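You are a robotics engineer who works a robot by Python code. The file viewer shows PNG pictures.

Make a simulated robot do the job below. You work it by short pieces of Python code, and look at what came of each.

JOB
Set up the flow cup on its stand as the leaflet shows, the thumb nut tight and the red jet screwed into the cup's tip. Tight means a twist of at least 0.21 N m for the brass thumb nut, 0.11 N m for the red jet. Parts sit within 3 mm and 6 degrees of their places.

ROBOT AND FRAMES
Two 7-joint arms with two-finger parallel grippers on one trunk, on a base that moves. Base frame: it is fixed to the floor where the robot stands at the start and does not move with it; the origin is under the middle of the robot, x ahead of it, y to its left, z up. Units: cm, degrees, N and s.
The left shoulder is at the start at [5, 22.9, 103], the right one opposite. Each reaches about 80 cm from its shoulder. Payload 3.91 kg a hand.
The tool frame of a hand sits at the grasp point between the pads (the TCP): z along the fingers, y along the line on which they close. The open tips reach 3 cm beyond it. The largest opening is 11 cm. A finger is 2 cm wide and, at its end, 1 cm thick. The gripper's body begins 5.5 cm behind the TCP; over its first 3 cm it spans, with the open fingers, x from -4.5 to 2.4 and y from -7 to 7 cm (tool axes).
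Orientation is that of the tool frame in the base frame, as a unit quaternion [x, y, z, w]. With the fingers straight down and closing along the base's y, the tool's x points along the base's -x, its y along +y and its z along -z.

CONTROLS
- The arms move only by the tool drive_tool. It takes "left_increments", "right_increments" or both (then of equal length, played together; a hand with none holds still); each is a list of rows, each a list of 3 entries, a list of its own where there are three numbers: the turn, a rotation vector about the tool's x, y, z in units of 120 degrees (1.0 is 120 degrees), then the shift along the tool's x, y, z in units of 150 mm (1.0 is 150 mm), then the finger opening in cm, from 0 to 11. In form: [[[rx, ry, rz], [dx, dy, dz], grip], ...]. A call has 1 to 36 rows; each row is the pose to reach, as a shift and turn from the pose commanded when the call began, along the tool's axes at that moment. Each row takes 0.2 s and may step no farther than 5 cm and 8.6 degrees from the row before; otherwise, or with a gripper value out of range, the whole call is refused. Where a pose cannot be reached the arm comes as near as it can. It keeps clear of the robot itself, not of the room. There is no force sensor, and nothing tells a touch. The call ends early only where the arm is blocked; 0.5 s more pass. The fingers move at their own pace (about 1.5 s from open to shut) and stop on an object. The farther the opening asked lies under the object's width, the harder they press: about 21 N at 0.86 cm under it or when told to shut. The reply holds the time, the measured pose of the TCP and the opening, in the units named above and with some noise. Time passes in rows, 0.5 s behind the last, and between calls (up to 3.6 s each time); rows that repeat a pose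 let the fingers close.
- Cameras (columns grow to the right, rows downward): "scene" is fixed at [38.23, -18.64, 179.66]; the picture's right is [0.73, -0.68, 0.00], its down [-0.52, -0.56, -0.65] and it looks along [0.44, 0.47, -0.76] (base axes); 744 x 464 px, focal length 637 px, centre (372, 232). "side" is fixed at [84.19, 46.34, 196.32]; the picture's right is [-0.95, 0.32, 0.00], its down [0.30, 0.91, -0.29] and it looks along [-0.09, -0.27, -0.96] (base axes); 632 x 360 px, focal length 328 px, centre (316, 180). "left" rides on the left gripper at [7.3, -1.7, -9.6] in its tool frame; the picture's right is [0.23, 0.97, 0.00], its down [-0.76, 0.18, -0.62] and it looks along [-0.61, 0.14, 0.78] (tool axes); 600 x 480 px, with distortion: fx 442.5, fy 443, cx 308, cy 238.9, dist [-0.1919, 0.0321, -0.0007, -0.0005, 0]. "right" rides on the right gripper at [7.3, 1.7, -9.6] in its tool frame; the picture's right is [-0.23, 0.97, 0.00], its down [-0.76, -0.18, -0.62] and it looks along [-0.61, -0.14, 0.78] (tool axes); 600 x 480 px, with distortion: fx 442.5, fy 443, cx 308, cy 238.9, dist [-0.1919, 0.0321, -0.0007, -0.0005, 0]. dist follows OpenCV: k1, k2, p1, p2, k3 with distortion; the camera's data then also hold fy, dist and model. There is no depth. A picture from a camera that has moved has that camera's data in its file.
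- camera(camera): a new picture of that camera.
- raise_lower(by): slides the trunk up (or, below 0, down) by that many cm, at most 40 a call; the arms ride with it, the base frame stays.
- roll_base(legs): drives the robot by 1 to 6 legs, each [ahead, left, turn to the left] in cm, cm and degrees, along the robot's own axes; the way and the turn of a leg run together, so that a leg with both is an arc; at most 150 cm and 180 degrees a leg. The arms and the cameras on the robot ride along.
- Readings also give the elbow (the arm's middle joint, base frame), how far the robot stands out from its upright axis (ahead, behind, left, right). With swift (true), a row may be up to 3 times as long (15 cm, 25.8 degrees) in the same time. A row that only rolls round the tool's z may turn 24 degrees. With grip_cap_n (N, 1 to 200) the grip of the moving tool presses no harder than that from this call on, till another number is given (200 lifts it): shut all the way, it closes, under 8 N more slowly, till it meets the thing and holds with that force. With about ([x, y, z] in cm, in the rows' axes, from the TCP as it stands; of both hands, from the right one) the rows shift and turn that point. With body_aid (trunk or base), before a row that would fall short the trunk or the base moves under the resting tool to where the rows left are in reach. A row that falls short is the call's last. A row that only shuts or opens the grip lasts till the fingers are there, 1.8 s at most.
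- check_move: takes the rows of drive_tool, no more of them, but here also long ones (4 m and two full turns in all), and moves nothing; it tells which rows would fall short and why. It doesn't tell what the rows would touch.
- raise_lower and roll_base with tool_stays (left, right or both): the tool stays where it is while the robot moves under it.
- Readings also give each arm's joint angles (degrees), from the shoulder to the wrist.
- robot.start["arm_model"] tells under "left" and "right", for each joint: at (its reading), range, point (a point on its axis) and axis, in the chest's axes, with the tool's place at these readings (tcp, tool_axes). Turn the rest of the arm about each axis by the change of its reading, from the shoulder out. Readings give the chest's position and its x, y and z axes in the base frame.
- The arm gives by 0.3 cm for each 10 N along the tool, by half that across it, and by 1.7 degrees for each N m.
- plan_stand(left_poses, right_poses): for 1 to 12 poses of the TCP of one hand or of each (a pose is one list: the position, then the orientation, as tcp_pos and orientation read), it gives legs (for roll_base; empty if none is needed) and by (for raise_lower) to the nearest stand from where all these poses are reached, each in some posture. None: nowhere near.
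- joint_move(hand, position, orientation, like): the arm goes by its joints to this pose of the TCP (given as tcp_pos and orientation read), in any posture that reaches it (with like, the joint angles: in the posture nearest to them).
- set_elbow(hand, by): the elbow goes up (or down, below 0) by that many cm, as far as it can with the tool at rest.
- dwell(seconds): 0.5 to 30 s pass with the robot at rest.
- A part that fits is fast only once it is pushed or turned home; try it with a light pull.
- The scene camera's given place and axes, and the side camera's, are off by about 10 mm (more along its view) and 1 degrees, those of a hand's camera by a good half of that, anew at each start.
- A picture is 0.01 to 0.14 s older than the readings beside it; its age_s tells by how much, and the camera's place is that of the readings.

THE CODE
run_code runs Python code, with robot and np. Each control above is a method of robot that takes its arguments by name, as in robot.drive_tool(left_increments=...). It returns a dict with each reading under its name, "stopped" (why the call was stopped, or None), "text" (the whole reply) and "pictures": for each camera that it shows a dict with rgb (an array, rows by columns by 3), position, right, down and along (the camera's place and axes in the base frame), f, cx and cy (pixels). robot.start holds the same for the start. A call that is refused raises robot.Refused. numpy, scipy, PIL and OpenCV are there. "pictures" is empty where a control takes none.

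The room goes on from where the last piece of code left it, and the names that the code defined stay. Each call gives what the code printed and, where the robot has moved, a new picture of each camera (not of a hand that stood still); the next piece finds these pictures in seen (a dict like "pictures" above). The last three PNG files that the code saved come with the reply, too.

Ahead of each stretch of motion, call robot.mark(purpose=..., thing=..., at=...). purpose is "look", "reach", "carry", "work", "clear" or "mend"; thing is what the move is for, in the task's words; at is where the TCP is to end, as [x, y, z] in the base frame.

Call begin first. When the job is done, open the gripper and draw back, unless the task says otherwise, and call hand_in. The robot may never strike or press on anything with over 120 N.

Request:
begin()

```text
The code runs in /workdir/runs/start0.
time: 0.0
left_tcp_pos: [35.63, 34.79, 116.95]
left_orientation: [0.0, 1.0, 0.0, -0.001]
left_opening: 10.97
left_joint angles: [-6.3, 134.9, 32.6, 88.1, 136.7, -108.0, 22.0]
left_elbow: [9.42, 44.08, 125.44]
right_tcp_pos: [35.18, -2.98, 121.78]
right_orientation: [0.001, 1.0, 0.0, 0.0]
right_opening: 11.01
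right_joint angles: [140.2, 11.9, -88.1, 70.1, -44.5, 115.2, -110.3]
right_elbow: [24.78, -27.62, 126.56]
trunk travel left (down, up): [-25.0, 25.3]
robot x, y, heading: [-0.33, 0.17, -0.0]
stands out: [40.2, 29.5, 51.3, 33.6]
chest position: [0.01, 0.03, 102.96]
chest axes: [[1.0, 0.0, 0.0], [0.0, 1.0, 0.0], [0.0, 0.0, 1.0]]
at 0 s; pictures: scene, right, left, side
```

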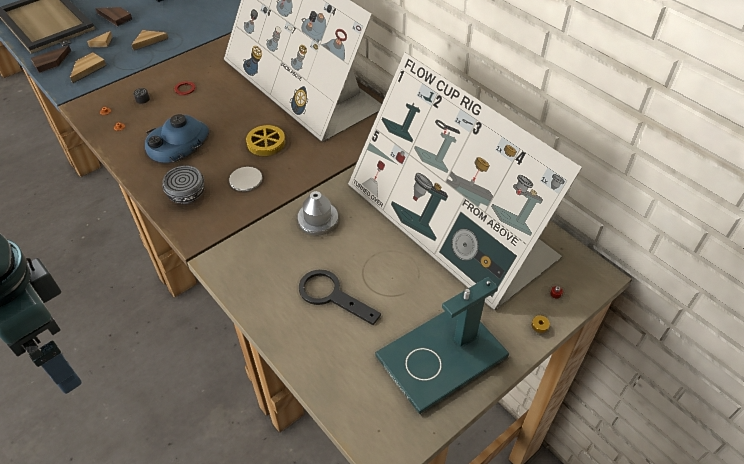

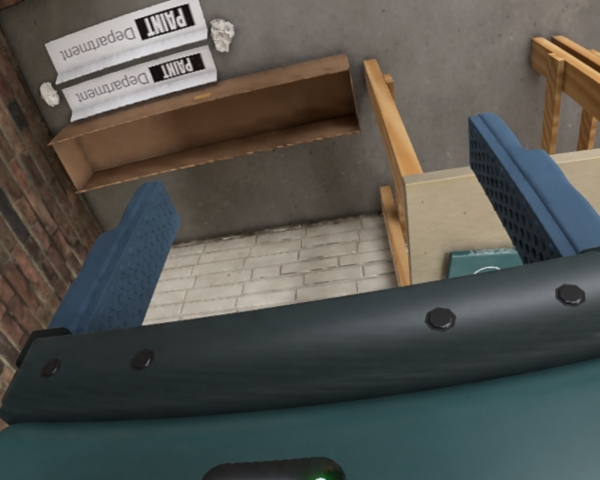

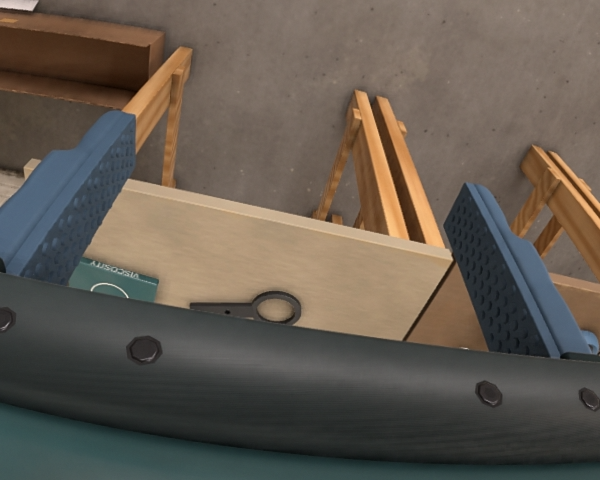

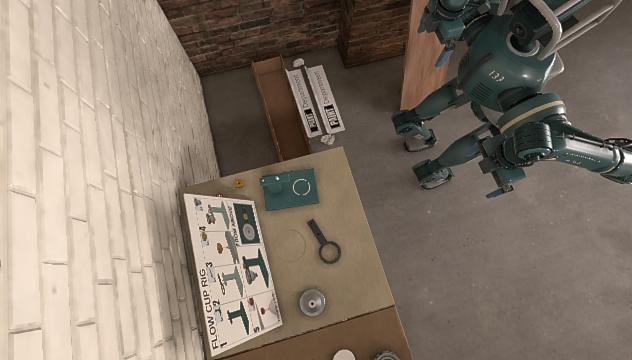

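```python
import numpy as np, cv2
from PIL import Image
S=robot.start
print(S.keys())
print(S['text'])
print(S['arm_model'])
P=S['pictures']
for k,v in P.items():
    print(k,{a:(b if a!='rgb' else b.shape) for a,b in v.items()})
def crop(im,x0,y0,x1,y1,s,name):
    a=Image.fromarray(im[y0:y1,x0:x1]).resize((int((x1-x0)*s),int((y1-y0)*s)),Image.LANCZOS); a.save(name)
crop(P['scene']['rgb'],340,40,600,320,4,'a.png')
crop(P['scene']['rgb'],280,170,600,430,4,'b.png')
crop(P['side']['rgb'],170,140,410,360,5,'c.png')
```

```text
dict_keys(['stopped', 'text', 'time', 'left_tcp_pos', 'left_orientation', 'left_opening', 'left_joint angles', 'left_elbow', 'right_tcp_pos', 'right_orientation', 'right_opening', 'right_joint angles', 'right_elbow', 'trunk travel left (down, up)', 'robot x, y, heading', 'stands out', 'chest position', 'chest axes', 'pictures', 'arm_model'])
time: 0.0
left_tcp_pos: [35.63, 34.79, 116.95]
left_orientation: [0.0, 1.0, 0.0, -0.001]
left_opening: 10.97
left_joint angles: [-6.3, 134.9, 32.6, 88.1, 136.7, -108.0, 22.0]
left_elbow: [9.42, 44.08, 125.44]
right_tcp_pos: [35.18, -2.98, 121.78]
right_orientation: [0.001, 1.0, 0.0, 0.0]
right_opening: 11.01
right_joint angles: [140.2, 11.9, -88.1, 70.1, -44.5, 115.2, -110.3]
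right_elbow: [24.78, -27.62, 126.56]
trunk travel left (down, up): [-25.0, 25.3]
robot x, y, heading: [-0.33, 0.17, -0.0]
stands out: [40.2, 29.5, 51.3, 33.6]
chest position: [0.01, 0.03, 102.96]
chest axes: [[1.0, 0.0, 0.0], [0.0, 1.0, 0.0], [0.0, 0.0, 1.0]]
{'left': {'at': [-6.33, 134.87, 32.61, 88.12, 136.7, -108.01, 22.05], 'range': [[-66.0, 170.0], [-23.0, 147.0], [-147.0, 147.0], [2.0, 144.0], [-164.0, 164.0], [-115.0, 115.0], [-172.0, 172.0]], 'point': [[5.0, 16.46, 0.0], [5.0, 22.9, 0.0], [5.72, 29.49, 6.52], [9.17, 44.11, 22.31], [17.73, 42.13, 26.67], [35.71, 34.85, 32.98], [35.71, 34.84, 27.48]], 'axis': [[0.0, -1.0, 0.0], [0.9939, 0.0, -0.1102], [-0.0777, -0.7087, -0.7012], [0.4699, 0.5942, -0.6527], [-0.8814, 0.3568, -0.3096], [-0.3755, -0.9268, 0.0009], [-0.0001, 0.0011, 1.0]], 'slides': [False, False, False, False, False, False, False], 'tcp': [35.71, 34.83, 13.98], 'tool_axes': [[-1.0, 0.0001, -0.0001], [0.0001, 1.0, -0.0011], [0.0001, -0.0011, -1.0]]}, 'right': {'at': [140.25, 11.95, -88.12, 70.07, -44.46, 115.16, -110.25], 'range': [[-66.0, 170.0], [-23.0, 147.0], [-147.0, 147.0], [2.0, 144.0], [-164.0, 164.0], [-115.0, 115.0], [-172.0, 172.0]], 'point': [[5.0, -16.46, 0.0], [5.0, -22.9, 0.0], [10.82, -24.83, 6.99], [24.61, -27.36, 23.68], [28.73, -20.27, 29.05], [35.13, -2.96, 37.74], [35.13, -2.96, 32.24]], 'axis': [[0.0, -1.0, 0.0], [0.7688, 0.0, -0.6395], [0.6256, -0.207, 0.7521], [-0.7727, -0.0321, 0.6339], [0.314, 0.8486, 0.4257], [-0.9379, 0.347, 0.0001], [0.0001, 0.0006, -1.0]], 'slides': [False, False, False, False, False, False, False], 'tcp': [35.13, -2.95, 18.74], 'tool_axes': [[-1.0, 0.0009, -0.0001], [0.0009, 1.0, 0.0006], [0.0001, 0.0006, -1.0]]}}
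scene {'position': array([ 38.23, -18.64, 179.66]), 'right': array([ 0.7308, -0.6826,  0.    ]), 'down': array([-0.5216, -0.5583, -0.6452]), 'along': array([ 0.4404,  0.4715, -0.764 ]), 'f': 637.4, 'cx': 372.0, 'cy': 232.0, 'age_s': 0.108, 'rgb': (464, 744, 3)}
right {'position': array([ 27.87,  -1.3 , 131.28]), 'right': array([2.278e-01, 9.737e-01, 9.000e-04]), 'down': array([ 0.7608, -0.1785,  0.624 ]), 'along': array([ 0.6076, -0.1414, -0.7815]), 'f': 442.5, 'cx': 308.0, 'cy': 238.9, 'fy': 443.0, 'dist': array([-0.1919,  0.0321, -0.0007, -0.0005,  0.    ]), 'model': 'radial', 'age_s': 0.109, 'rgb': (480, 600, 3)}
left {'position': array([ 28.39,  33.18, 126.58]), 'right': array([-2.280e-01,  9.737e-01, -9.000e-04]), 'down': array([0.7618, 0.179 , 0.6226]), 'along': array([ 0.6064,  0.1413, -0.7825]), 'f': 442.5, 'cx': 308.0, 'cy': 238.9, 'fy': 443.0, 'dist': array([-0.1919,  0.0321, -0.0007, -0.0005,  0.    ]), 'model': 'radial', 'age_s': 0.116, 'rgb': (480, 600, 3)}
side {'position': array([ 84.19,  46.34, 196.32]), 'right': array([-0.9489,  0.3157,  0.    ]), 'down': array([ 0.3023,  0.9086, -0.2883]), 'along': array([-0.091 , -0.2735, -0.9575]), 'f': 328.1, 'cx': 316.0, 'cy': 180.0, 'age_s': 0.121, 'rgb': (360, 632, 3)}
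at 0 s; pictures: a.png, b.png, c.png
```

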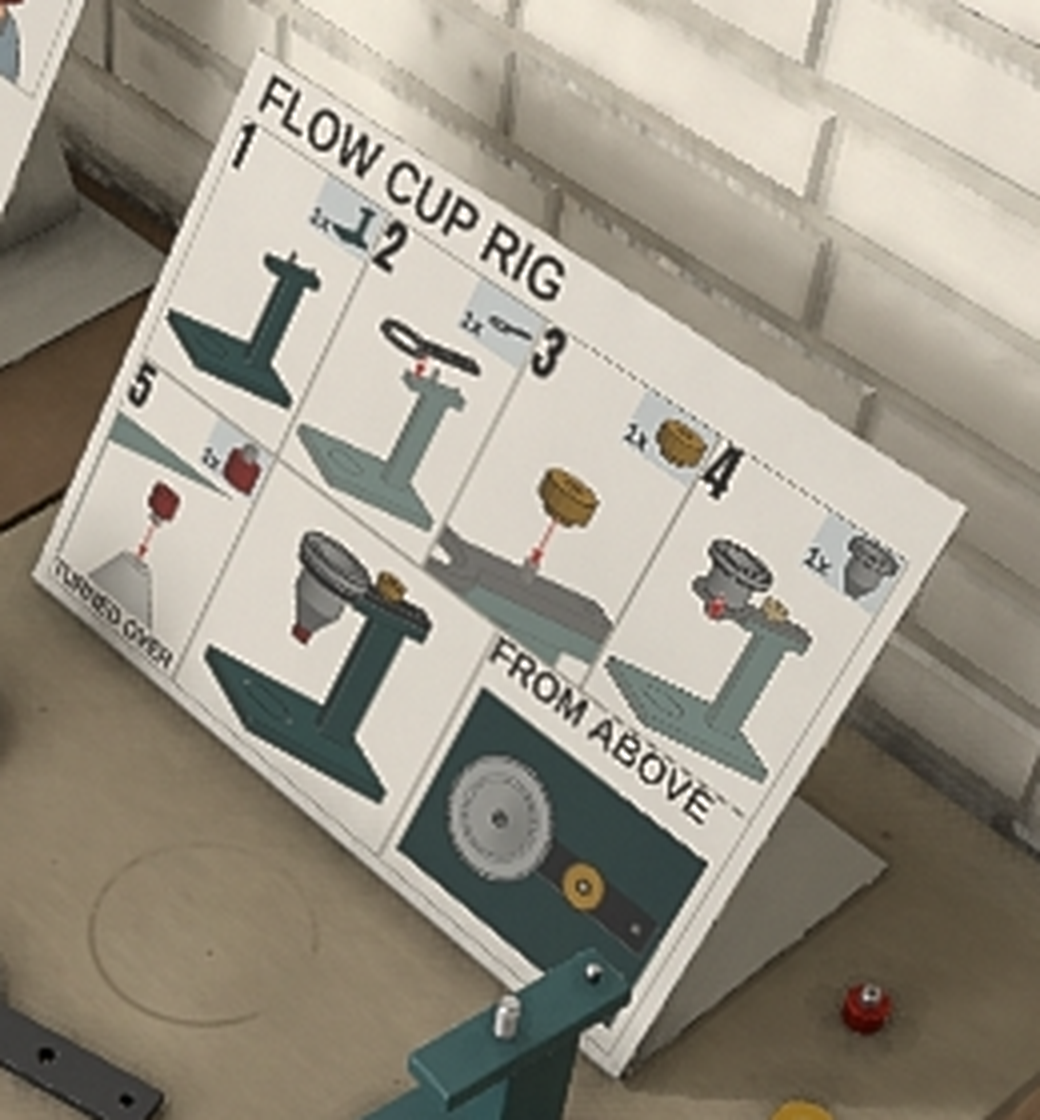

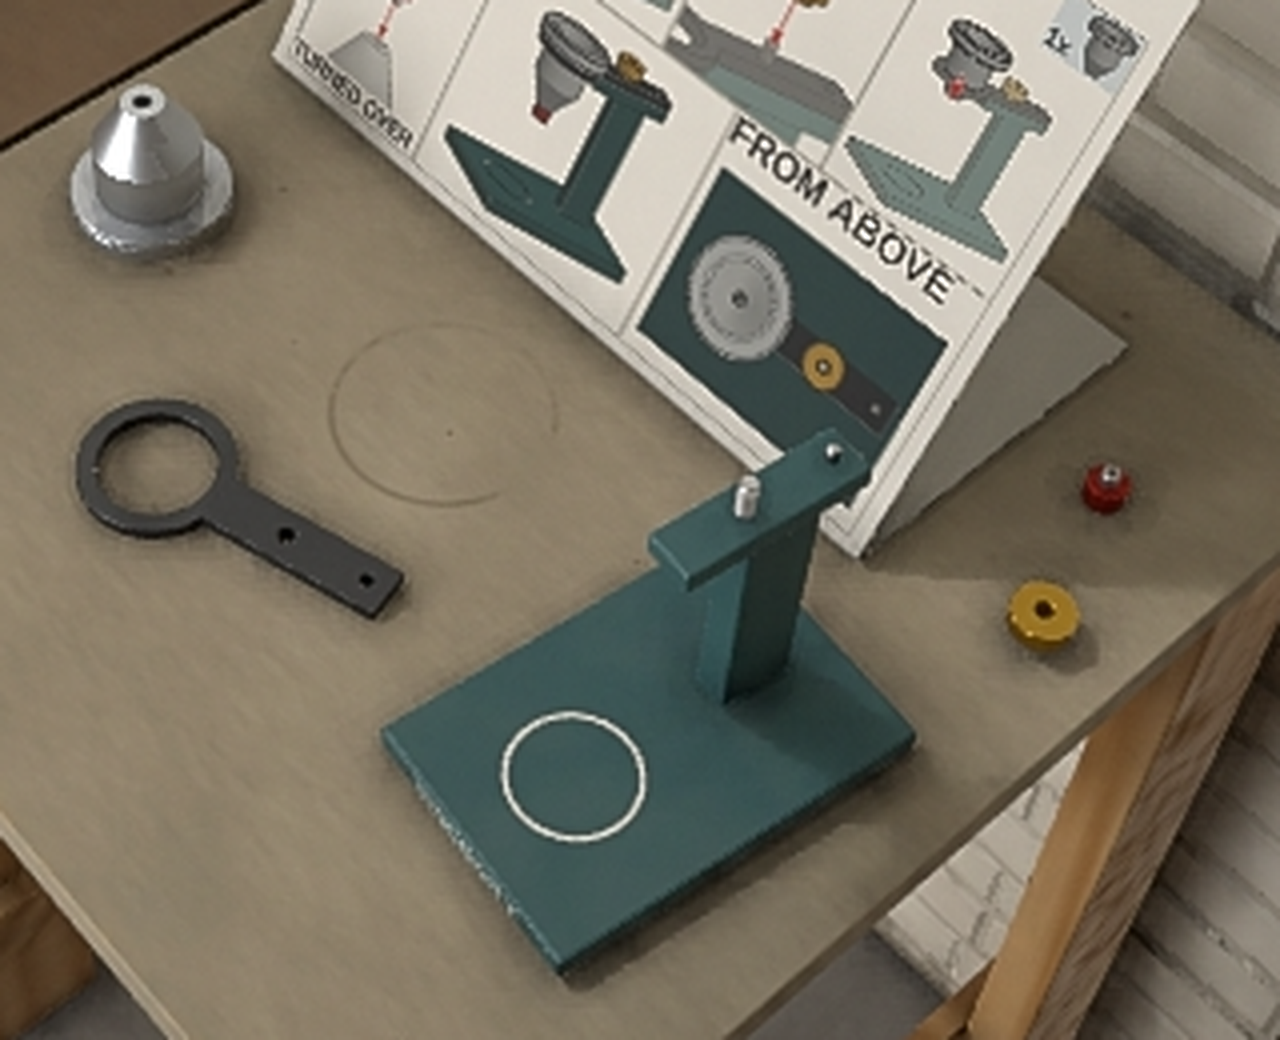

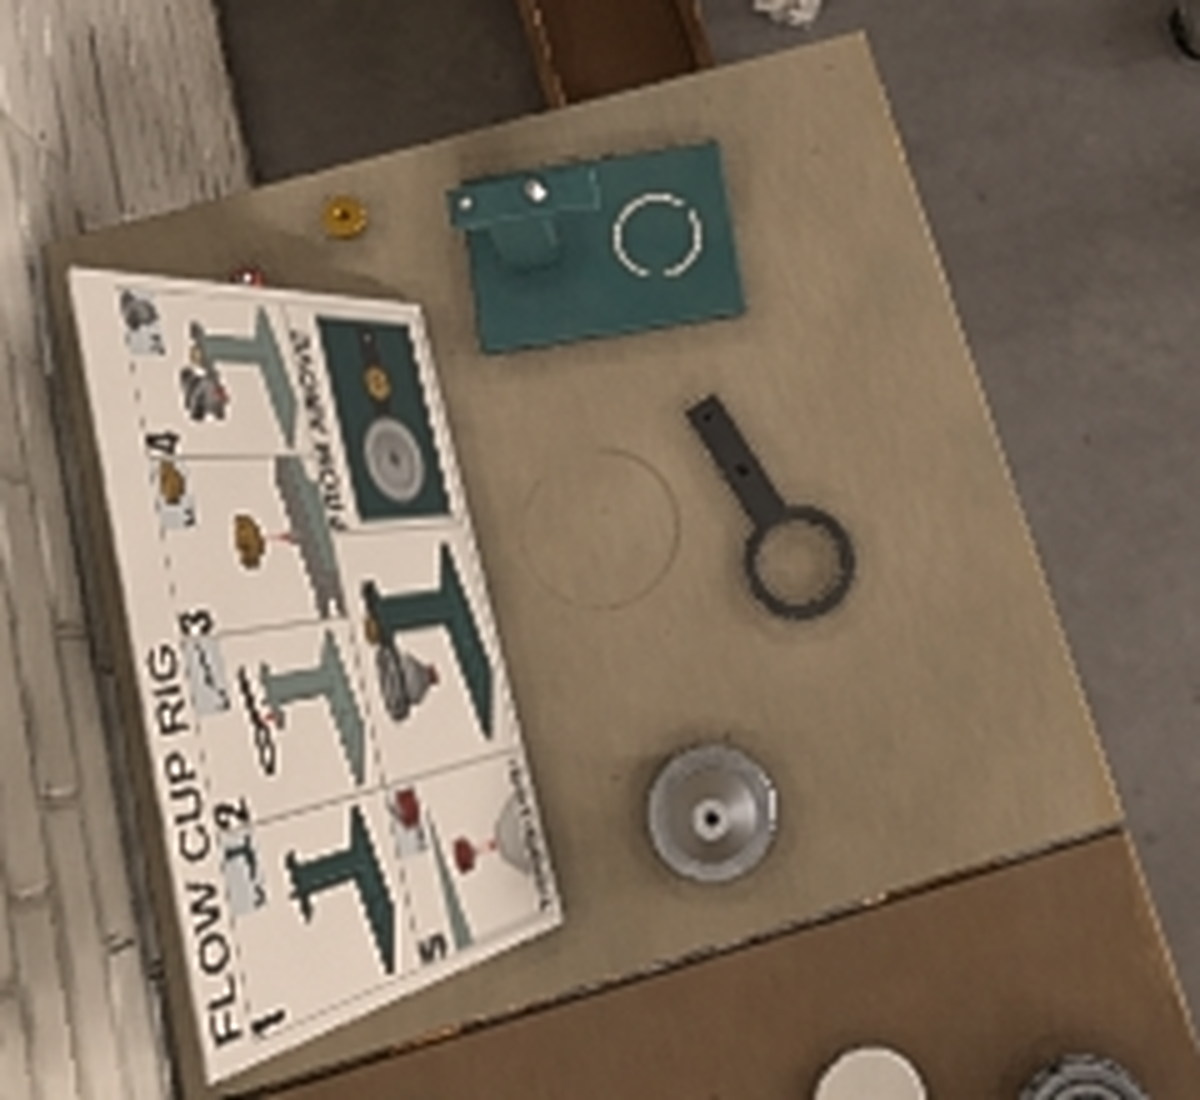

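```python
def avg(cam,n=8):
    ims=[]
    for i in range(n):
        r=robot.camera(camera=cam); p=r['pictures'][cam]; ims.append(p['rgb'].astype(float))
    q=dict(p); q['rgb']=np.clip(np.mean(ims,0),0,255).astype(np.uint8); q['reading']={k:v for k,v in r.items() if k not in('pictures','text')}
    return q
sc0=avg('scene'); sd0=avg('side')
print(sc0['reading']['time'],sd0['reading']['time'])
src=np.float32([[340+260/4,40+48/4],[340+965/4,40+508/4],[340+620/4,40+1078/4],[340+32/4,40+578/4]])
H=cv2.getPerspectiveTransform(src,np.float32([[0,0],[1500,0],[1500,1100],[0,1100]]))
Image.fromarray(cv2.warpPerspective(sc0['rgb'],H,(1500,1100),flags=cv2.INTER_LANCZOS4)).save('a.png')
def ray(c,u,v):
    if 'dist' in c:
        K=np.array([[c['f'],0,c['cx']],[0,c['fy'],c['cy']],[0,0,1]])
        x,y=cv2.undistortPointsIter(np.array([[[u,v]]],float),K,np.array(c['dist']),None,None,(3,100,1e-9))[0,0]
    else: x,y=(u-c['cx'])/c['f'],(v-c['cy'])/c['f']
    d=x*np.array(c['right'])+y*np.array(c['down'])+np.array(c['along']); return np.array(c['position']),d/np.linalg.norm(d)
def tri(obs):
    A=np.zeros((3,3));b=np.zeros(3);R=[ray(*o) for o in obs]
    for p,d in R:
        M=np.eye(3)-np.outer(d,d);A+=M;b+=M@p
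    X=np.linalg.solve(A,b);return X,[np.linalg.norm(np.cross(X-p,d)) for p,d in R]
def onz(c,u,v,z):
    p,d=ray(c,u,v);return p+d*(z-p[2])/d[2]
b=lambda x,y:(280+x/4,170+y/4); c=lambda x,y:(170+x/5,140+y/5)
pts={'cuptip':(b(143,101),c(711,820)),'hole1':(b(286,535),c(742,469)),'hole2':(b(366,580),c(708,413)),'ringc':(b(158,466),c(800,562)),
'stud':(b(748,483),c(535,187)),'pin':(b(834,450),c(465,203)),'nut':(b(1044,609),c(343,215)),'jet':(b(1111,470),c(245,275)),'circle':(b(574,777),c(657,235)),
'baseFL':(b(384,732),c(745,314)),'baseFR':(b(562,962),c(717,142)),'stain':(b(444,414),c(600,528)),'leafBR':(b(860,556),c(420,305)),'leafBL':(b(272,56),c(562,920)),
'leafTR':((340+965/4,40+508/4),c(70,268)),'leafTL':((340+260/4,40+48/4),c(210,1085)),'tabFL':((188,263),c(1123,828))}
for k,(u,v) in pts.items():
    X,e=tri([(sc0,*u),(sd0,*v)]);print(k,X.round(2),np.round(e,2))
```

```text
Traceback (most recent call last):
  File "code2", line 9, in <module>
    print(sc0['reading']['time'],sd0['reading']['time'])
          ~~~~~~~~~~~~~~^^^^^^^^
KeyError: 'time'
at 0 s; pictures: none, as the robot has not moved
```

```python
print(sc0['reading'])
src=np.float32([[340+260/4,40+48/4],[340+965/4,40+508/4],[340+620/4,40+1078/4],[340+32/4,40+578/4]])
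H=cv2.getPerspectiveTransform(src,np.float32([[0,0],[1500,0],[1500,1100],[0,1100]]))
Image.fromarray(cv2.warpPerspective(sc0['rgb'],H,(1500,1100),flags=cv2.INTER_LANCZOS4)).save('a.png')
def ray(c,u,v):
    if 'dist' in c:
        K=np.array([[c['f'],0,c['cx']],[0,c['fy'],c['cy']],[0,0,1]])
        x,y=cv2.undistortPointsIter(np.array([[[u,v]]],float),K,np.array(c['dist']),None,None,(3,100,1e-9))[0,0]
    else: x,y=(u-c['cx'])/c['f'],(v-c['cy'])/c['f']
    d=x*np.array(c['right'])+y*np.array(c['down'])+np.array(c['along']); return np.array(c['position']),d/np.linalg.norm(d)
def tri(obs):
    A=np.zeros((3,3));b=np.zeros(3);R=[ray(*o) for o in obs]
    for p,d in R:
        M=np.eye(3)-np.outer(d,d);A+=M;b+=M@p
    X=np.linalg.solve(A,b);return X,[np.linalg.norm(np.cross(X-p,d)) for p,d in R]
def onz(c,u,v,z):
    p,d=ray(c,u,v);return p+d*(z-p[2])/d[2]
b=lambda x,y:(280+x/4,170+y/4); c=lambda x,y:(170+x/5,140+y/5)
pts={'cuptip':(b(143,101),c(711,820)),'hole1':(b(286,535),c(742,469)),'hole2':(b(366,580),c(708,413)),'ringc':(b(158,466),c(800,562)),
'stud':(b(748,483),c(535,187)),'pin':(b(834,450),c(465,203)),'nut':(b(1044,609),c(343,215)),'jet':(b(1111,470),c(245,275)),'circle':(b(574,777),c(657,235)),
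'baseFL':(b(384,732),c(745,314)),'baseFR':(b(562,962),c(717,142)),'stain':(b(444,414),c(600,528)),'leafBR':(b(860,556),c(420,305)),'leafBL':(b(272,56),c(562,920)),
'leafTR':((340+965/4,40+508/4),c(70,268)),'leafTL':((340+260/4,40+48/4),c(210,1085)),'tabFL':((188,263),c(1123,828))}
for k,(u,v) in pts.items():
    X,e=tri([(sc0,*u),(sd0,*v)]);print(k,X.round(2),np.round(e,2))
crop(sc0['rgb'],520,270,580,345,14,'b.png')
crop(sc0['rgb'],285,180,395,335,8,'c.png')
```

```text
{'stopped': None, 'taken': ''}
cuptip [88.36 52.5  88.66] [0.88 0.88]
hole1 [79.32 31.99 82.19] [0.78 0.78]
hole2 [80.3  27.59 82.36] [0.73 0.73]
ringc [77.61 39.17 81.88] [0.85 0.85]
stud [86.83 13.17 98.55] [0.86 0.86]
pin [91.32 12.37 97.26] [0.83 0.83]
nut [100.8    5.68  83.02] [0.79 0.79]
jet [108.44   7.99  83.8 ] [0.87 0.87]
circle [79.8  14.23 82.75] [0.78 0.78]
baseFL [75.64 21.59 82.09] [0.82 0.82]
baseFR [73.51  8.85 82.65] [0.8 0.8]
stain [89.91 32.56 81.07] [0.83 0.83]
leafBR [97.53 13.47 81.97] [0.94 0.94]
leafBL [99.52 55.7  81.64] [0.8 0.8]
leafTR [112.35  12.8  108.28] [0.77 0.77]
leafTL [114.59  55.07 107.82] [0.91 0.91]
tabFL [63.   62.08 80.4 ] [0.94 0.94]
at 0 s; pictures: a.png, b.png, c.png
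```

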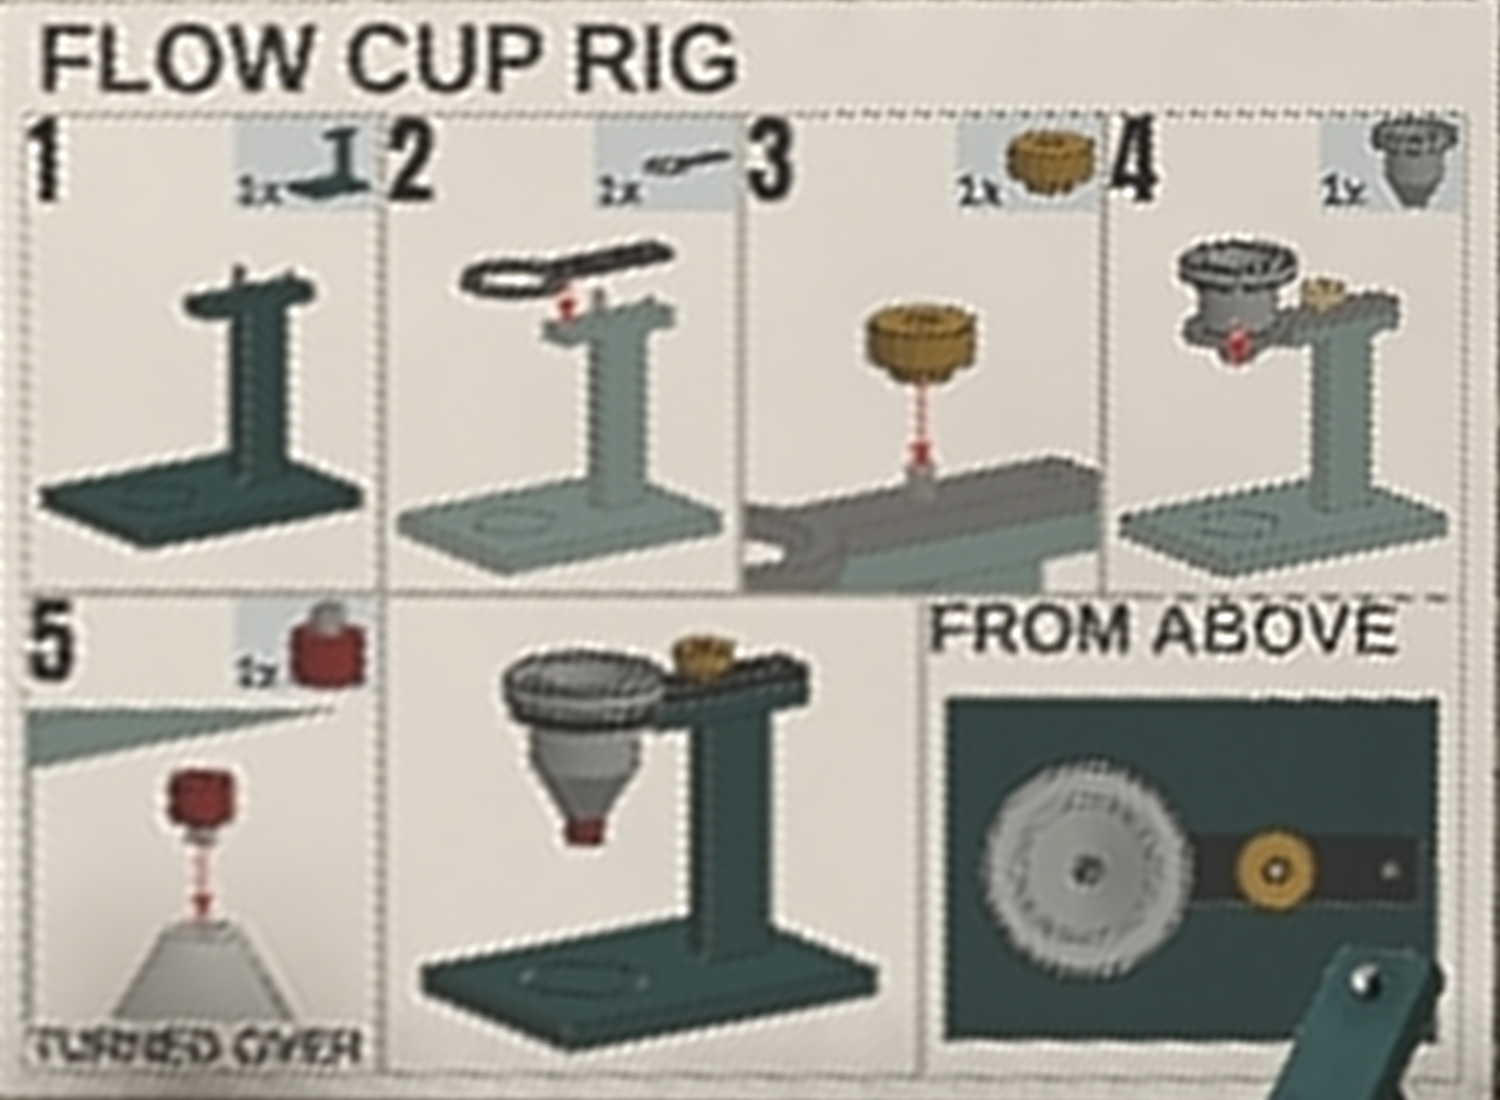

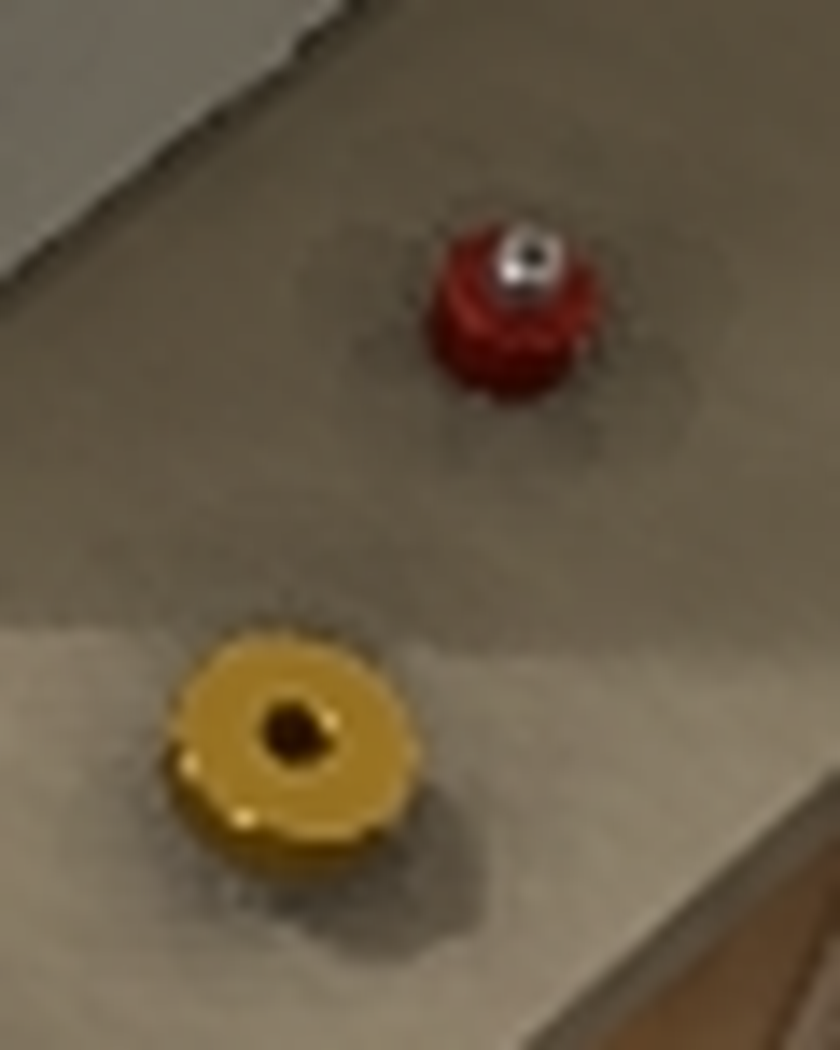

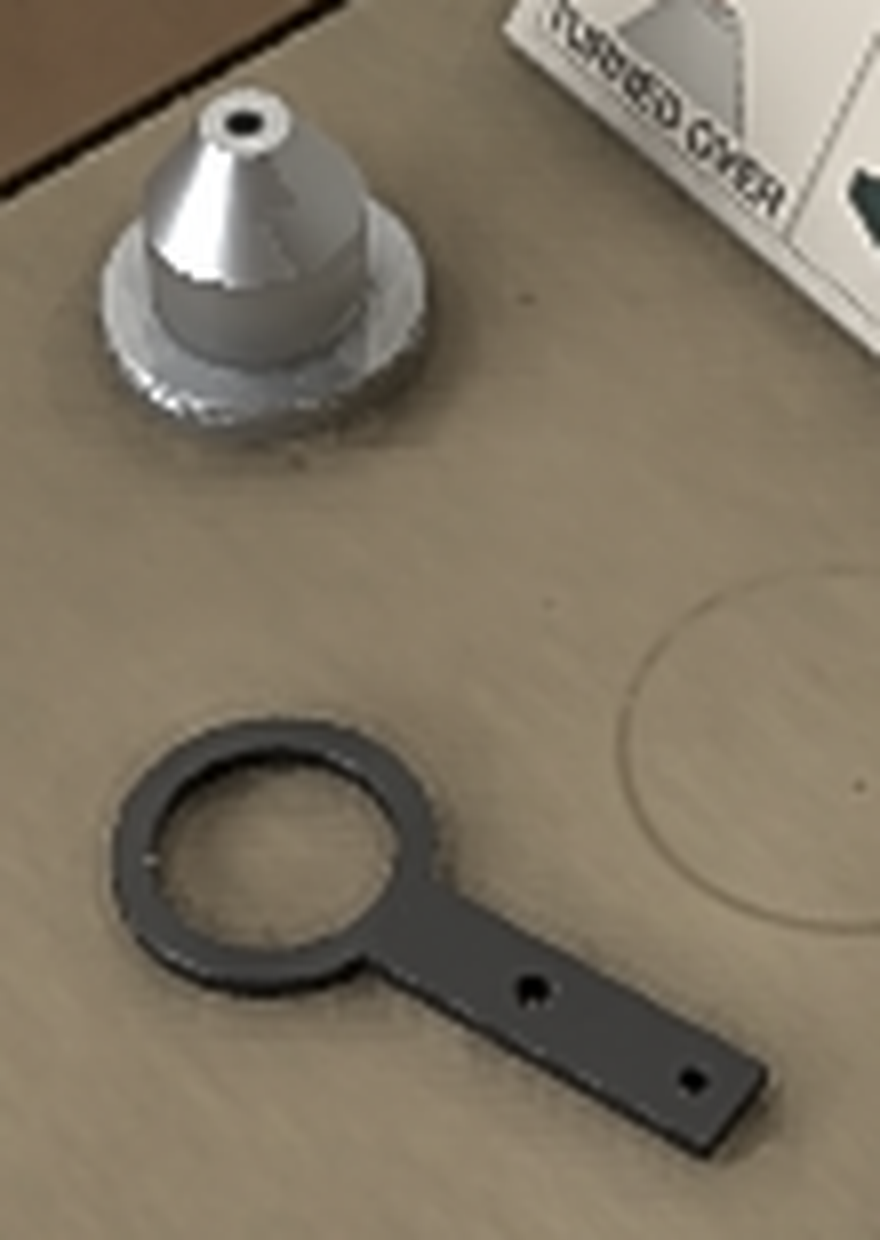

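```python
from scipy.spatial.transform import Rotation as Rot, Slerp
from scipy.optimize import least_squares
np.set_printoptions(suppress=True,precision=3,linewidth=150)
for k,(u,v) in {'tabFR':c(862,32),'tabBR':c(45,245),'tabFL':c(1123,828)}.items(): print(k,onz(sd0,u,v,81.3))
for k,(u,v) in {'tabBR':(632,279),'edge':(455,442),'front':(352,463)}.items(): print(k,onz(sc0,u,v,81.3))
for k,(u,v,z) in {'boxA':(252,63,10),'boxB':(281,57,10),'boxC':(311,152,10),'packA':(345,129,0),'packB':(322,66,0),'paper':(328,140,0),'footR':(408,148,0),'footL':(420,186,0),'kneeR':(393,120,45),'kneeL':(414,172,45)}.items(): print(k,onz(sd0,u,v,z))
crop(sd0['rgb'],380,0,632,220,5,'a.png')
crop(sc0['rgb'],0,220,120,410,5,'b.png')
R_=[robot.camera(camera='left')['pictures']['left'] for i in range(20)]
print(np.mean([p['position'] for p in R_],0),np.std([p['position'] for p in R_],0),np.std([p['right'] for p in R_],0),np.std([p['along'] for p in R_],0))
print(S['left_joint angles'],S['left_orientation'])
def Rtool(head,elev=90):
    # fingers point along heading 'head', 'elev' degrees below level; camera side (tool x) up / toward the back
    h,e=np.radians([head,elev]); z=np.array([np.cos(h)*np.cos(e),np.sin(h)*np.cos(e),-np.sin(e)])
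    x=np.array([np.cos(h)*np.sin(e),np.sin(h)*np.sin(e),np.cos(e)])
    return np.column_stack([x,np.cross(z,x),z])
def Q(R): return Rot.from_matrix(R).as_quat().tolist()
print(Rtool(180,90))
print(robot.plan_stand(left_poses=[[79,32,84]+Q(Rtool(103)),[87,13,100]+Q(Rtool(170)),[88,52,86]+Q(Rtool(180))],right_poses=[[100.8,5.7,84]+Q(Rtool(225)),[108.4,8,85]+Q(Rtool(270)),[87,13,100]+Q(Rtool(170))])['text'])
```

```text
tabFR [59.61   4.056 81.3  ]
tabBR [121.542   1.019  81.3  ]
tabFL [62.368 62.491 81.3  ]
tabBR [123.072  -0.231  81.3  ]
edge [74.863  1.371 81.3  ]
front [60.748 10.004 81.3  ]
boxA [ 81.202 -97.339  10.   ]
boxB [ 61.574 -95.754  10.   ]
boxC [ 63.751 -24.731  10.   ]
packA [ 36.467 -36.867   0.   ]
packB [ 35.326 -87.259   0.   ]
paper [ 49.59  -32.993   0.   ]
footR [  2.535 -11.453   0.   ]
footL [ 5.429 14.364  0.   ]
kneeR [ 22.481 -14.799  45.   ]
kneeL [23.406 14.283 45.   ]
[ 28.39  33.18 126.58] [0. 0. 0.] [0. 0. 0.] [0. 0. 0.]
[-6.3, 134.9, 32.6, 88.1, 136.7, -108.0, 22.0] [0.0, 1.0, 0.0, -0.001]
[[-1.  0. -0.]
 [ 0.  1.  0.]
 [ 0.  0. -1.]]
legs: None
by: None
at 0 s; pictures: scene, side, a.png, b.png
```

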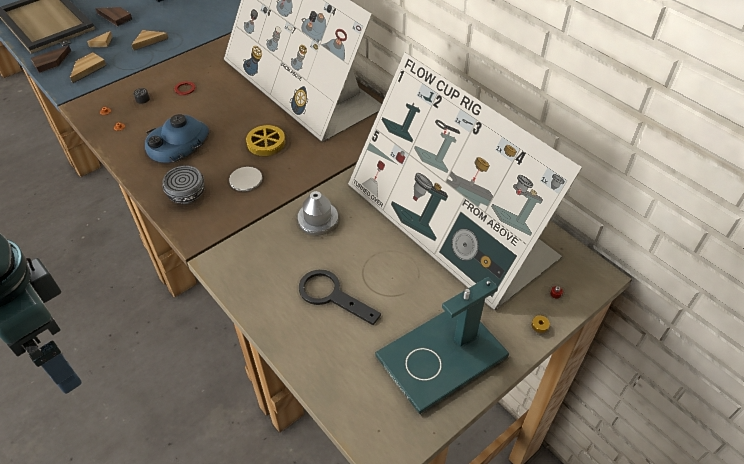

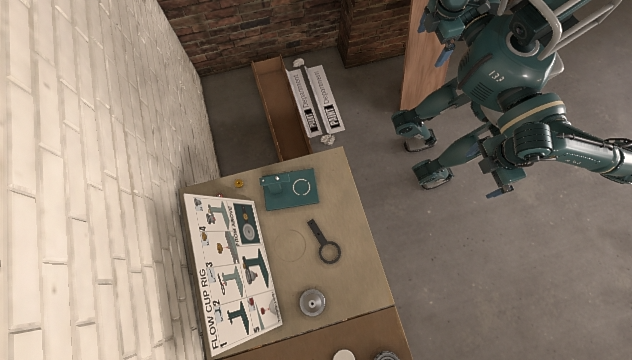

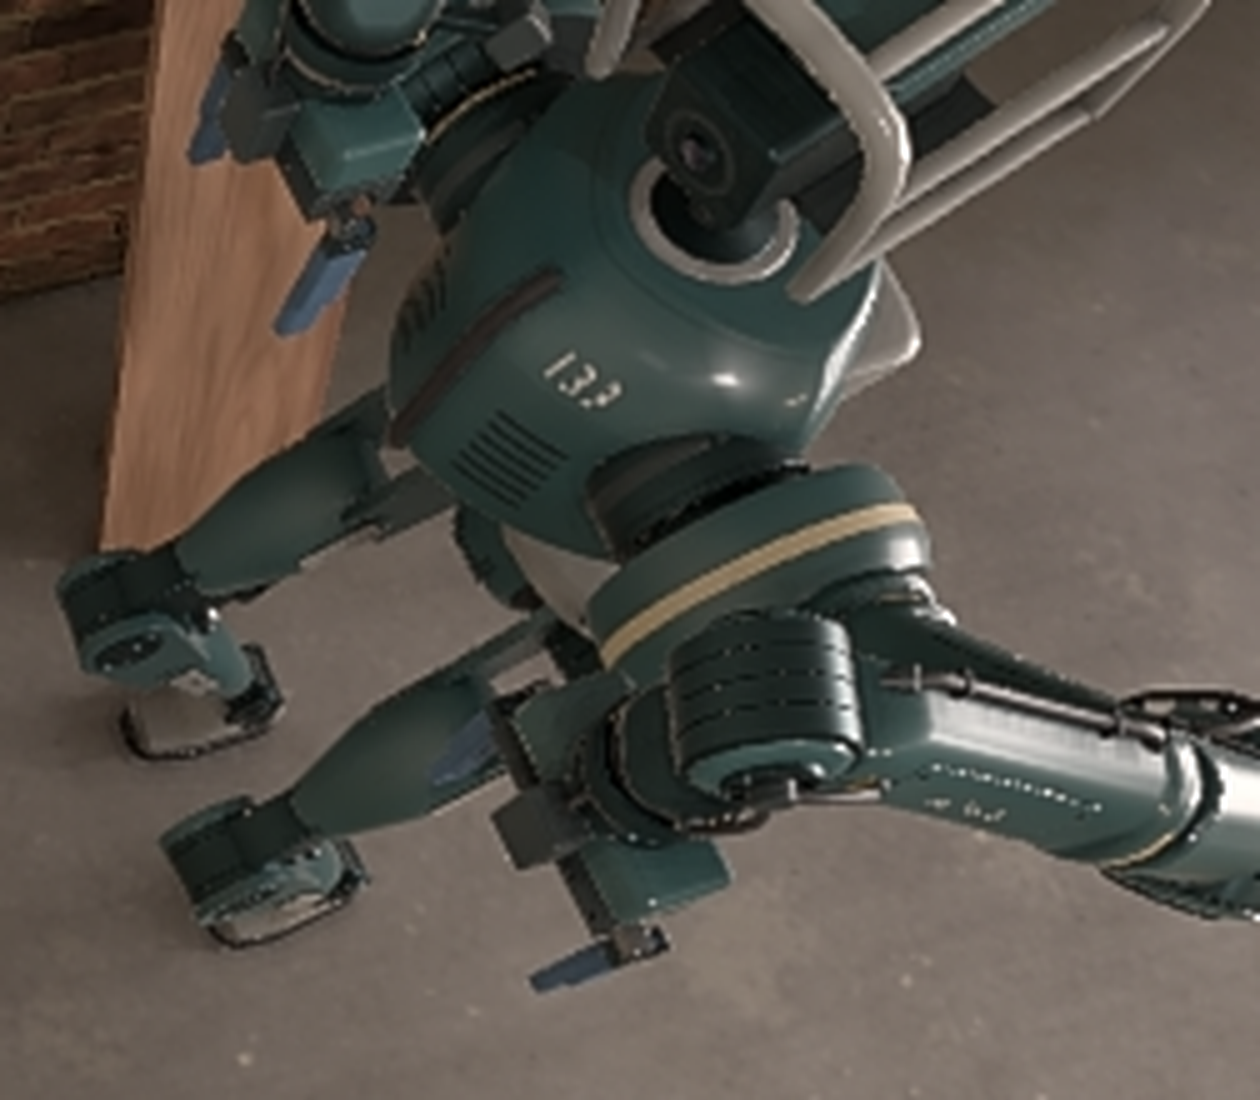

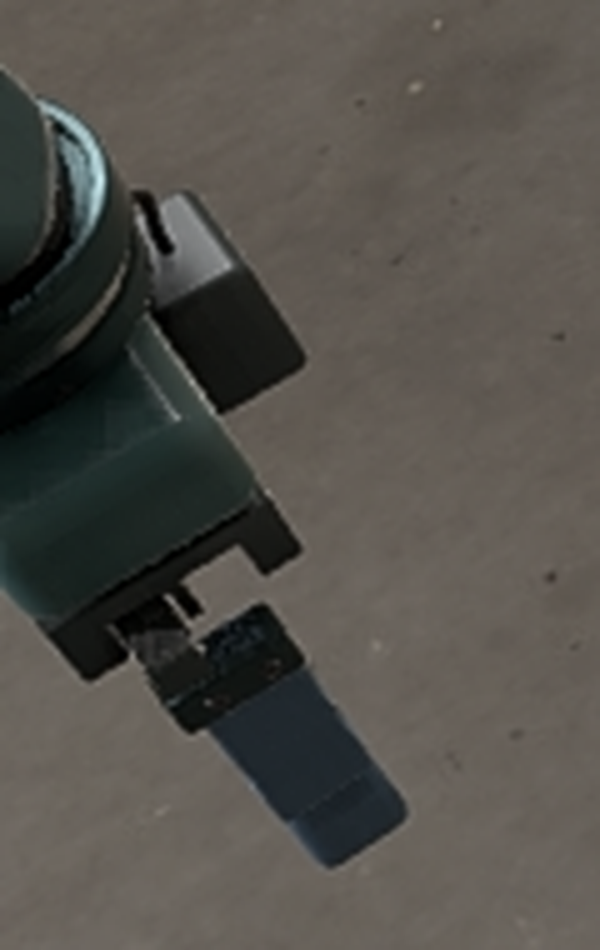

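```python
AM=S['arm_model']
def rotm(a,t):
    K=np.array([[0,-a[2],a[1]],[a[2],0,-a[0]],[-a[1],a[0],0]]);return np.eye(3)+np.sin(t)*K+(1-np.cos(t))*K@K
MD={}
for h in('left','right'):
    m=AM[h];ax=np.array(m['axis']);ax/=np.linalg.norm(ax,axis=1)[:,None]
    U,_,Vt=np.linalg.svd(np.array(m['tool_axes']).T)
    MD[h]=dict(q0=np.array(m['at']),ax=ax,pt=np.array(m['point']),tcp=np.array(m['tcp']),R=U@Vt,rng=np.array(m['range']))
def fk(h,q,ch):
    # ch=(x,y,z,heading)
    m=MD[h];R=rotm([0,0,1],np.radians(ch[3]));t=np.array(ch[:3],float);P=[];A=[]
    for i in range(7):
        P.append(R@m['pt'][i]+t);A.append(R@m['ax'][i])
        Ri=rotm(m['ax'][i],np.radians(q[i]-m['q0'][i]));t=t+R@(m['pt'][i]-Ri@m['pt'][i]);R=R@Ri
    return R@m['tcp']+t,R@m['R'],np.array(P),np.array(A)
def ik(h,p,R,ch,q,it=60,cen=0.0):
    q=np.array(q,float);rng=MD[h]['rng'];mid=rng.mean(1);half=(rng[:,1]-rng[:,0])/2
    for k in range(it):
        p1,R1,P,A=fk(h,q,ch)
        e=np.r_[p-p1,20*Rot.from_matrix(R@R1.T).as_rotvec()]
        J=np.vstack([np.cross(A,p1-P).T,20*A.T])
        w=np.ones(7)
        for _ in range(2):
            Jw=J*w;Ji=(Jw.T@np.linalg.inv(Jw@Jw.T+0.5*np.eye(6)))*w[:,None];dq=Ji@e
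            if cen and k<it-8:
                g=-cen*((q-mid)/half)**5; dq=dq+(np.eye(7)-Ji@J)@(g*w)
            qq=q+np.degrees(dq);w=np.where(((qq<rng[:,0]+2)&(dq<0))|((qq>rng[:,1]-2)&(dq>0)),0.01,w)
        dq=np.degrees(dq);dq*=min(1,15/max(1e-9,abs(dq).max()));q=np.clip(q+dq,rng[:,0]+2,rng[:,1]-2)
        if not cen and np.linalg.norm(e)<0.01:break
    p1,R1,P,A=fk(h,q,ch)
    return q,np.linalg.norm(np.r_[p-p1,20*Rot.from_matrix(R@R1.T).as_rotvec()]),P
def track(h,poses,ch,q,cen=0.1,pr=True):
    p0,R0,_,_=fk(h,q,ch);out=[]
    for name,p,R in poses:
        p=np.array(p,float);rv=Rot.from_matrix(R0.T@R).as_rotvec();n=int(max(2,np.linalg.norm(p-p0)/5,np.degrees(np.linalg.norm(rv))/12));worst=0
        for i in range(1,n+1):
            q,e,P=ik(h,p0+(p-p0)*i/n,R0@Rot.from_rotvec(rv*i/n).as_matrix(),ch,q,it=14,cen=cen);worst=max(worst,e)
        if pr:print(h,name,q.round(0),'err %.2f worst %.2f'%(e,worst),'elbow',P[3].round(0))
        out.append((q.copy(),worst));p0,R0=p,R
    return out
for ch in [(40,20,118,0),(45,18,118,0)]:
    print(ch)
    track('left',[('pre',(79,32,100),Rtool(103)),('arm',(79,32,84),Rtool(103)),('up',(82,22,105),Rtool(140)),('place',(87,13,100),Rtool(170)),('up',(87,40,105),Rtool(170)),('cup',(88,52,86),Rtool(180))],ch,S['left_joint angles'])
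    track('right',[('pre',(95,0,105),Rtool(225)),('nut',(100.8,5.7,84),Rtool(225)),('up',(95,8,105),Rtool(200)),('stud',(87,13,100),Rtool(170)),('up',(100,3,105),Rtool(225)),('jet',(108.4,8,85),Rtool(270))],ch,S['right_joint angles'])
for h,ps in [('right',[108.4,8,85]+Q(Rtool(270))),('right',[100.8,5.7,84]+Q(Rtool(225))),('left',[88,52,86]+Q(Rtool(180)))]:
    print(robot.plan_stand(**{h+'_poses':[ps]})['text'])
```

```text
(40, 20, 118, 0)
left pre [-64. 145.  62. 117. 104. -70.  -3.] err 0.36 worst 0.36 elbow [ 69.  59. 129.]
left arm [-64. 145.  35. 120.  88. -37.   1.] err 7.25 worst 7.25 elbow [ 69.  60. 128.]
left up [-64. 145.  73. 113. 108. -67.  35.] err 7.11 worst 7.11 elbow [ 69.  59. 129.]
left place [-64. 145.  66. 112. 104. -49.  65.] err 15.83 worst 15.83 elbow [ 69.  59. 129.]
left up [-58. 140.  58.  99. 113. -77.  40.] err 0.00 worst 11.71 elbow [ 67.  61. 130.]
left cup [-64. 145.  20.  92. 121. -39.  28.] err 0.49 worst 0.49 elbow [ 69.  60. 128.]
right pre [  83.   37.  -68.   86. -100.  105. -164.] err 5.76 worst 5.76 elbow [ 71. -20. 115.]
right nut [  91.   22. -120.   61.  -86.   62. -170.] err 9.76 worst 9.76 elbow [ 74. -13. 117.]
right up [ 101.   23.  -98.   73.  -79.   90. -151.] err 0.00 worst 3.77 elbow [ 74. -13. 124.]
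right stud [ 100.   24. -101.   93.  -81.   83. -103.] err 0.00 worst 0.00 elbow [ 74. -14. 123.]
right up [ 100.   32.  -97.   69.  -84.   89. -168.] err 8.60 worst 8.60 elbow [ 72. -18. 122.]
right jet [ 114.    9. -145.   69.  -87.   24. -170.] err 24.49 worst 24.49 elbow [ 74.  -7. 129.]
(45, 18, 118, 0)
left pre [-56. 142.  56. 128. 104. -65.   2.] err 0.00 worst 0.00 elbow [ 72.  59. 131.]
left arm [-64. 145.  33. 127.  80. -37.   9.] err 5.23 worst 5.23 elbow [ 74.  58. 128.]
left up [-64. 145.  90. 118. 101. -84.  46.] err 11.40 worst 11.40 elbow [ 74.  57. 130.]
left place [-64. 145.  67. 118. 103. -52.  70.] err 13.06 worst 13.06 elbow [ 74.  57. 129.]
left up [-51. 133.  53. 112. 112. -75.  44.] err 0.00 worst 8.90 elbow [ 68.  62. 131.]
left cup [-61. 135.  21. 102. 107. -42.  36.] err 0.00 worst 0.00 elbow [ 70.  62. 127.]
right pre [  82.   40.  -68.   94.  -95.  106. -163.] err 3.91 worst 3.91 elbow [ 75. -23. 115.]
right nut [  92.   21. -122.   69.  -83.   61. -168.] err 5.54 worst 5.54 elbow [ 80. -14. 118.]
right up [ 105.   26. -101.   86.  -76.   87. -141.] err 0.00 worst 0.00 elbow [ 78. -17. 125.]
right stud [ 103.   23. -103.  103.  -80.   79.  -93.] err 0.00 worst 0.00 elbow [ 79. -15. 124.]
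right up [ 102.   36.  -98.   84.  -84.   89. -159.] err 7.88 worst 7.88 elbow [ 76. -21. 123.]
right jet [ 124.    3. -145.   81.  -81.   15. -164.] err 28.29 worst 28.29 elbow [ 77.  -5. 134.]
legs: [[37.5, 22.5, 0.0], [0.0, 0.0, 60.0]]
by: 0.0
legs: [[37.5, 22.5, 0.0], [0.0, 0.0, 30.0]]
by: 0.0
legs: [[37.5, 22.5, 0.0]]
by: 0.0
at 0 s; pictures: scene, side
```

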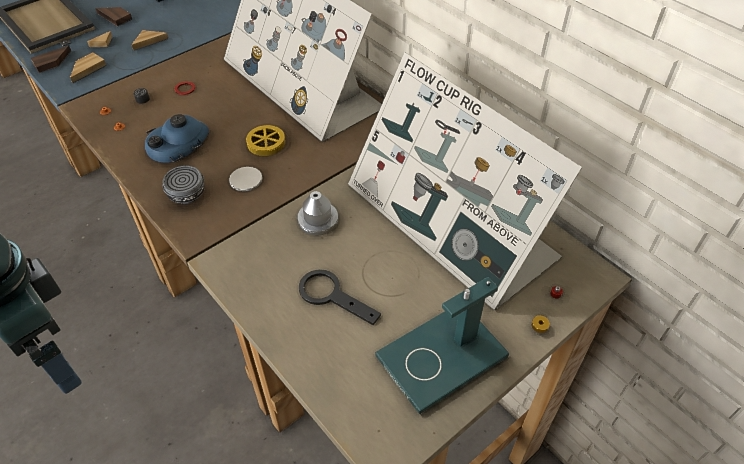

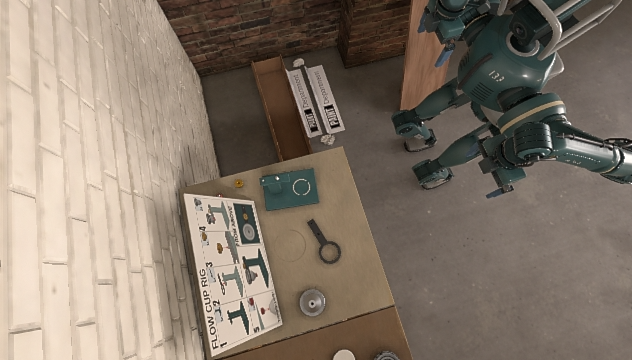

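```python
L0,R0_=P['left'],P['right']
print('leg foot',tri([(L0,184,48),(R0_,370,60)]),onz(L0,184,48,0),onz(R0_,370,60,0))
print('corner',onz(R0_,405,178,81.3),onz(L0,452,262,81.3))
print('left legs',onz(L0,358,92,0),onz(L0,380,97,0))
print('circle etc',onz(L0,276,308,82))
rs=np.random.RandomState(0)
def sols(h,p,R,ch,n=40):
    rng=MD[h]['rng'];out=[]
    for i in range(n):
        q,e,Pp=ik(h,np.array(p,float),R,ch,rs.uniform(rng[:,0],rng[:,1]),it=60,cen=0.15)
        if e<0.1 and not any(abs(q-o[0]).max()<25 for o in out):
            out.append((q,np.minimum(q-rng[:,0],rng[:,1]-q).min(),Pp[3]))
    return sorted(out,key=lambda o:-o[1])
ch=(40,18,114,10)
for h,n,p,R in [('left','arm',(79,32,84),Rtool(103)),('left','place',(87,13,100),Rtool(170)),('left','under',(79.3,16,89),Rtool(-75,8)),('right','jet',(108.2,7.4,85),Rtool(75,75)),('right','stud',(87,13,100),Rtool(170)),('right','cupturn',(80,14,100),Rtool(170))]:
    print(h,n)
    for q,m,el in sols(h,p,R,ch,25)[:5]:print('   ',q.round(0),round(m),el.round(0))
```

```text
leg foot (array([65.62 ,  7.609,  7.267]), [np.float64(0.5357021855991151), np.float64(0.5357021855991237)]) [67.293  6.091  0.   ] [68.426  8.141  0.   ]
corner [59.663  4.443 81.3  ] [62.896 61.864 81.3  ]
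left legs [69.302 57.792  0.   ] [69.176 64.607  0.   ]
circle etc [76.732 39.598 82.   ]
left arm
    [ 75.  28. -93. 104.  75. -84. -10.] 31 [ 66.  59. 107.]
    [  65.   27.  -81.  104. -112.   93.  167.] 5 [ 64.  58. 102.]
    [ 112.   11. -138.  104.  -74.   45.  170.] 2 [ 69.  51. 124.]
left place
    [ 99. -11. -93.  62. 100. -90.  53.] 12 [ 72.  39. 119.]
    [ 101.  -11.  -96.   62.  -77.   88. -128.] 12 [ 71.  39. 120.]
    [  83.  -13.  -69.   62.   73. -106.   52.] 9 [ 72.  38. 111.]
left under
    [ 45.  31. -78. 104. -56.  16. -75.] 40 [58. 59. 95.]
    [ 18.  17. -42. 104.  87. -45. 120.] 40 [50. 51. 86.]
    [ 46.  31. -79. 104. 126. -16. 103.] 38 [58. 59. 95.]
    [  61.   32.  -98.  104.   14.   10. -136.] 36 [ 62.  60. 101.]
    [  73.   29. -112.  104. -122.  -17.    7.] 35 [ 65.  59. 105.]
right jet
    [ 78.  21. -86.  35.  96. -72. 127.] 33 [ 79.  -8. 108.]
    [ 80.  21. -90.  35. -80.  71. -54.] 33 [ 79.  -8. 109.]
    [ 64.  12. -28.  35.  43. -88. 121.] 27 [ 78.  -4. 102.]
    [ 71. -11.  59.  35. -43. -88.  95.] 12 [ 77.   6. 105.]
    [ 79. -14.  89.  35. 110.  80. -89.] 9 [ 78.   7. 108.]
right stud
    [ 108.   35. -104.  101.  -76.   84.  -96.] 31 [ 77. -15. 122.]
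    [101.  36. -96. 101.  99. -89.  85.] 26 [ 77. -15. 119.]
    [ 131.   23. -136.  101.  -54.   62. -107.] 11 [ 73. -10. 132.]
    [ 137.   17. -145.  101.  136.  -56.   67.] 2 [ 72.  -8. 135.]
right cupturn
    [ 108.   36. -101.  115.  103.  -84.   97.] 29 [ 76. -16. 122.]
    [ 96.  37. -88. 115. -83.  93. -81.] 22 [ 77. -16. 117.]
at 0 s; pictures: none, as the robot has not moved
```

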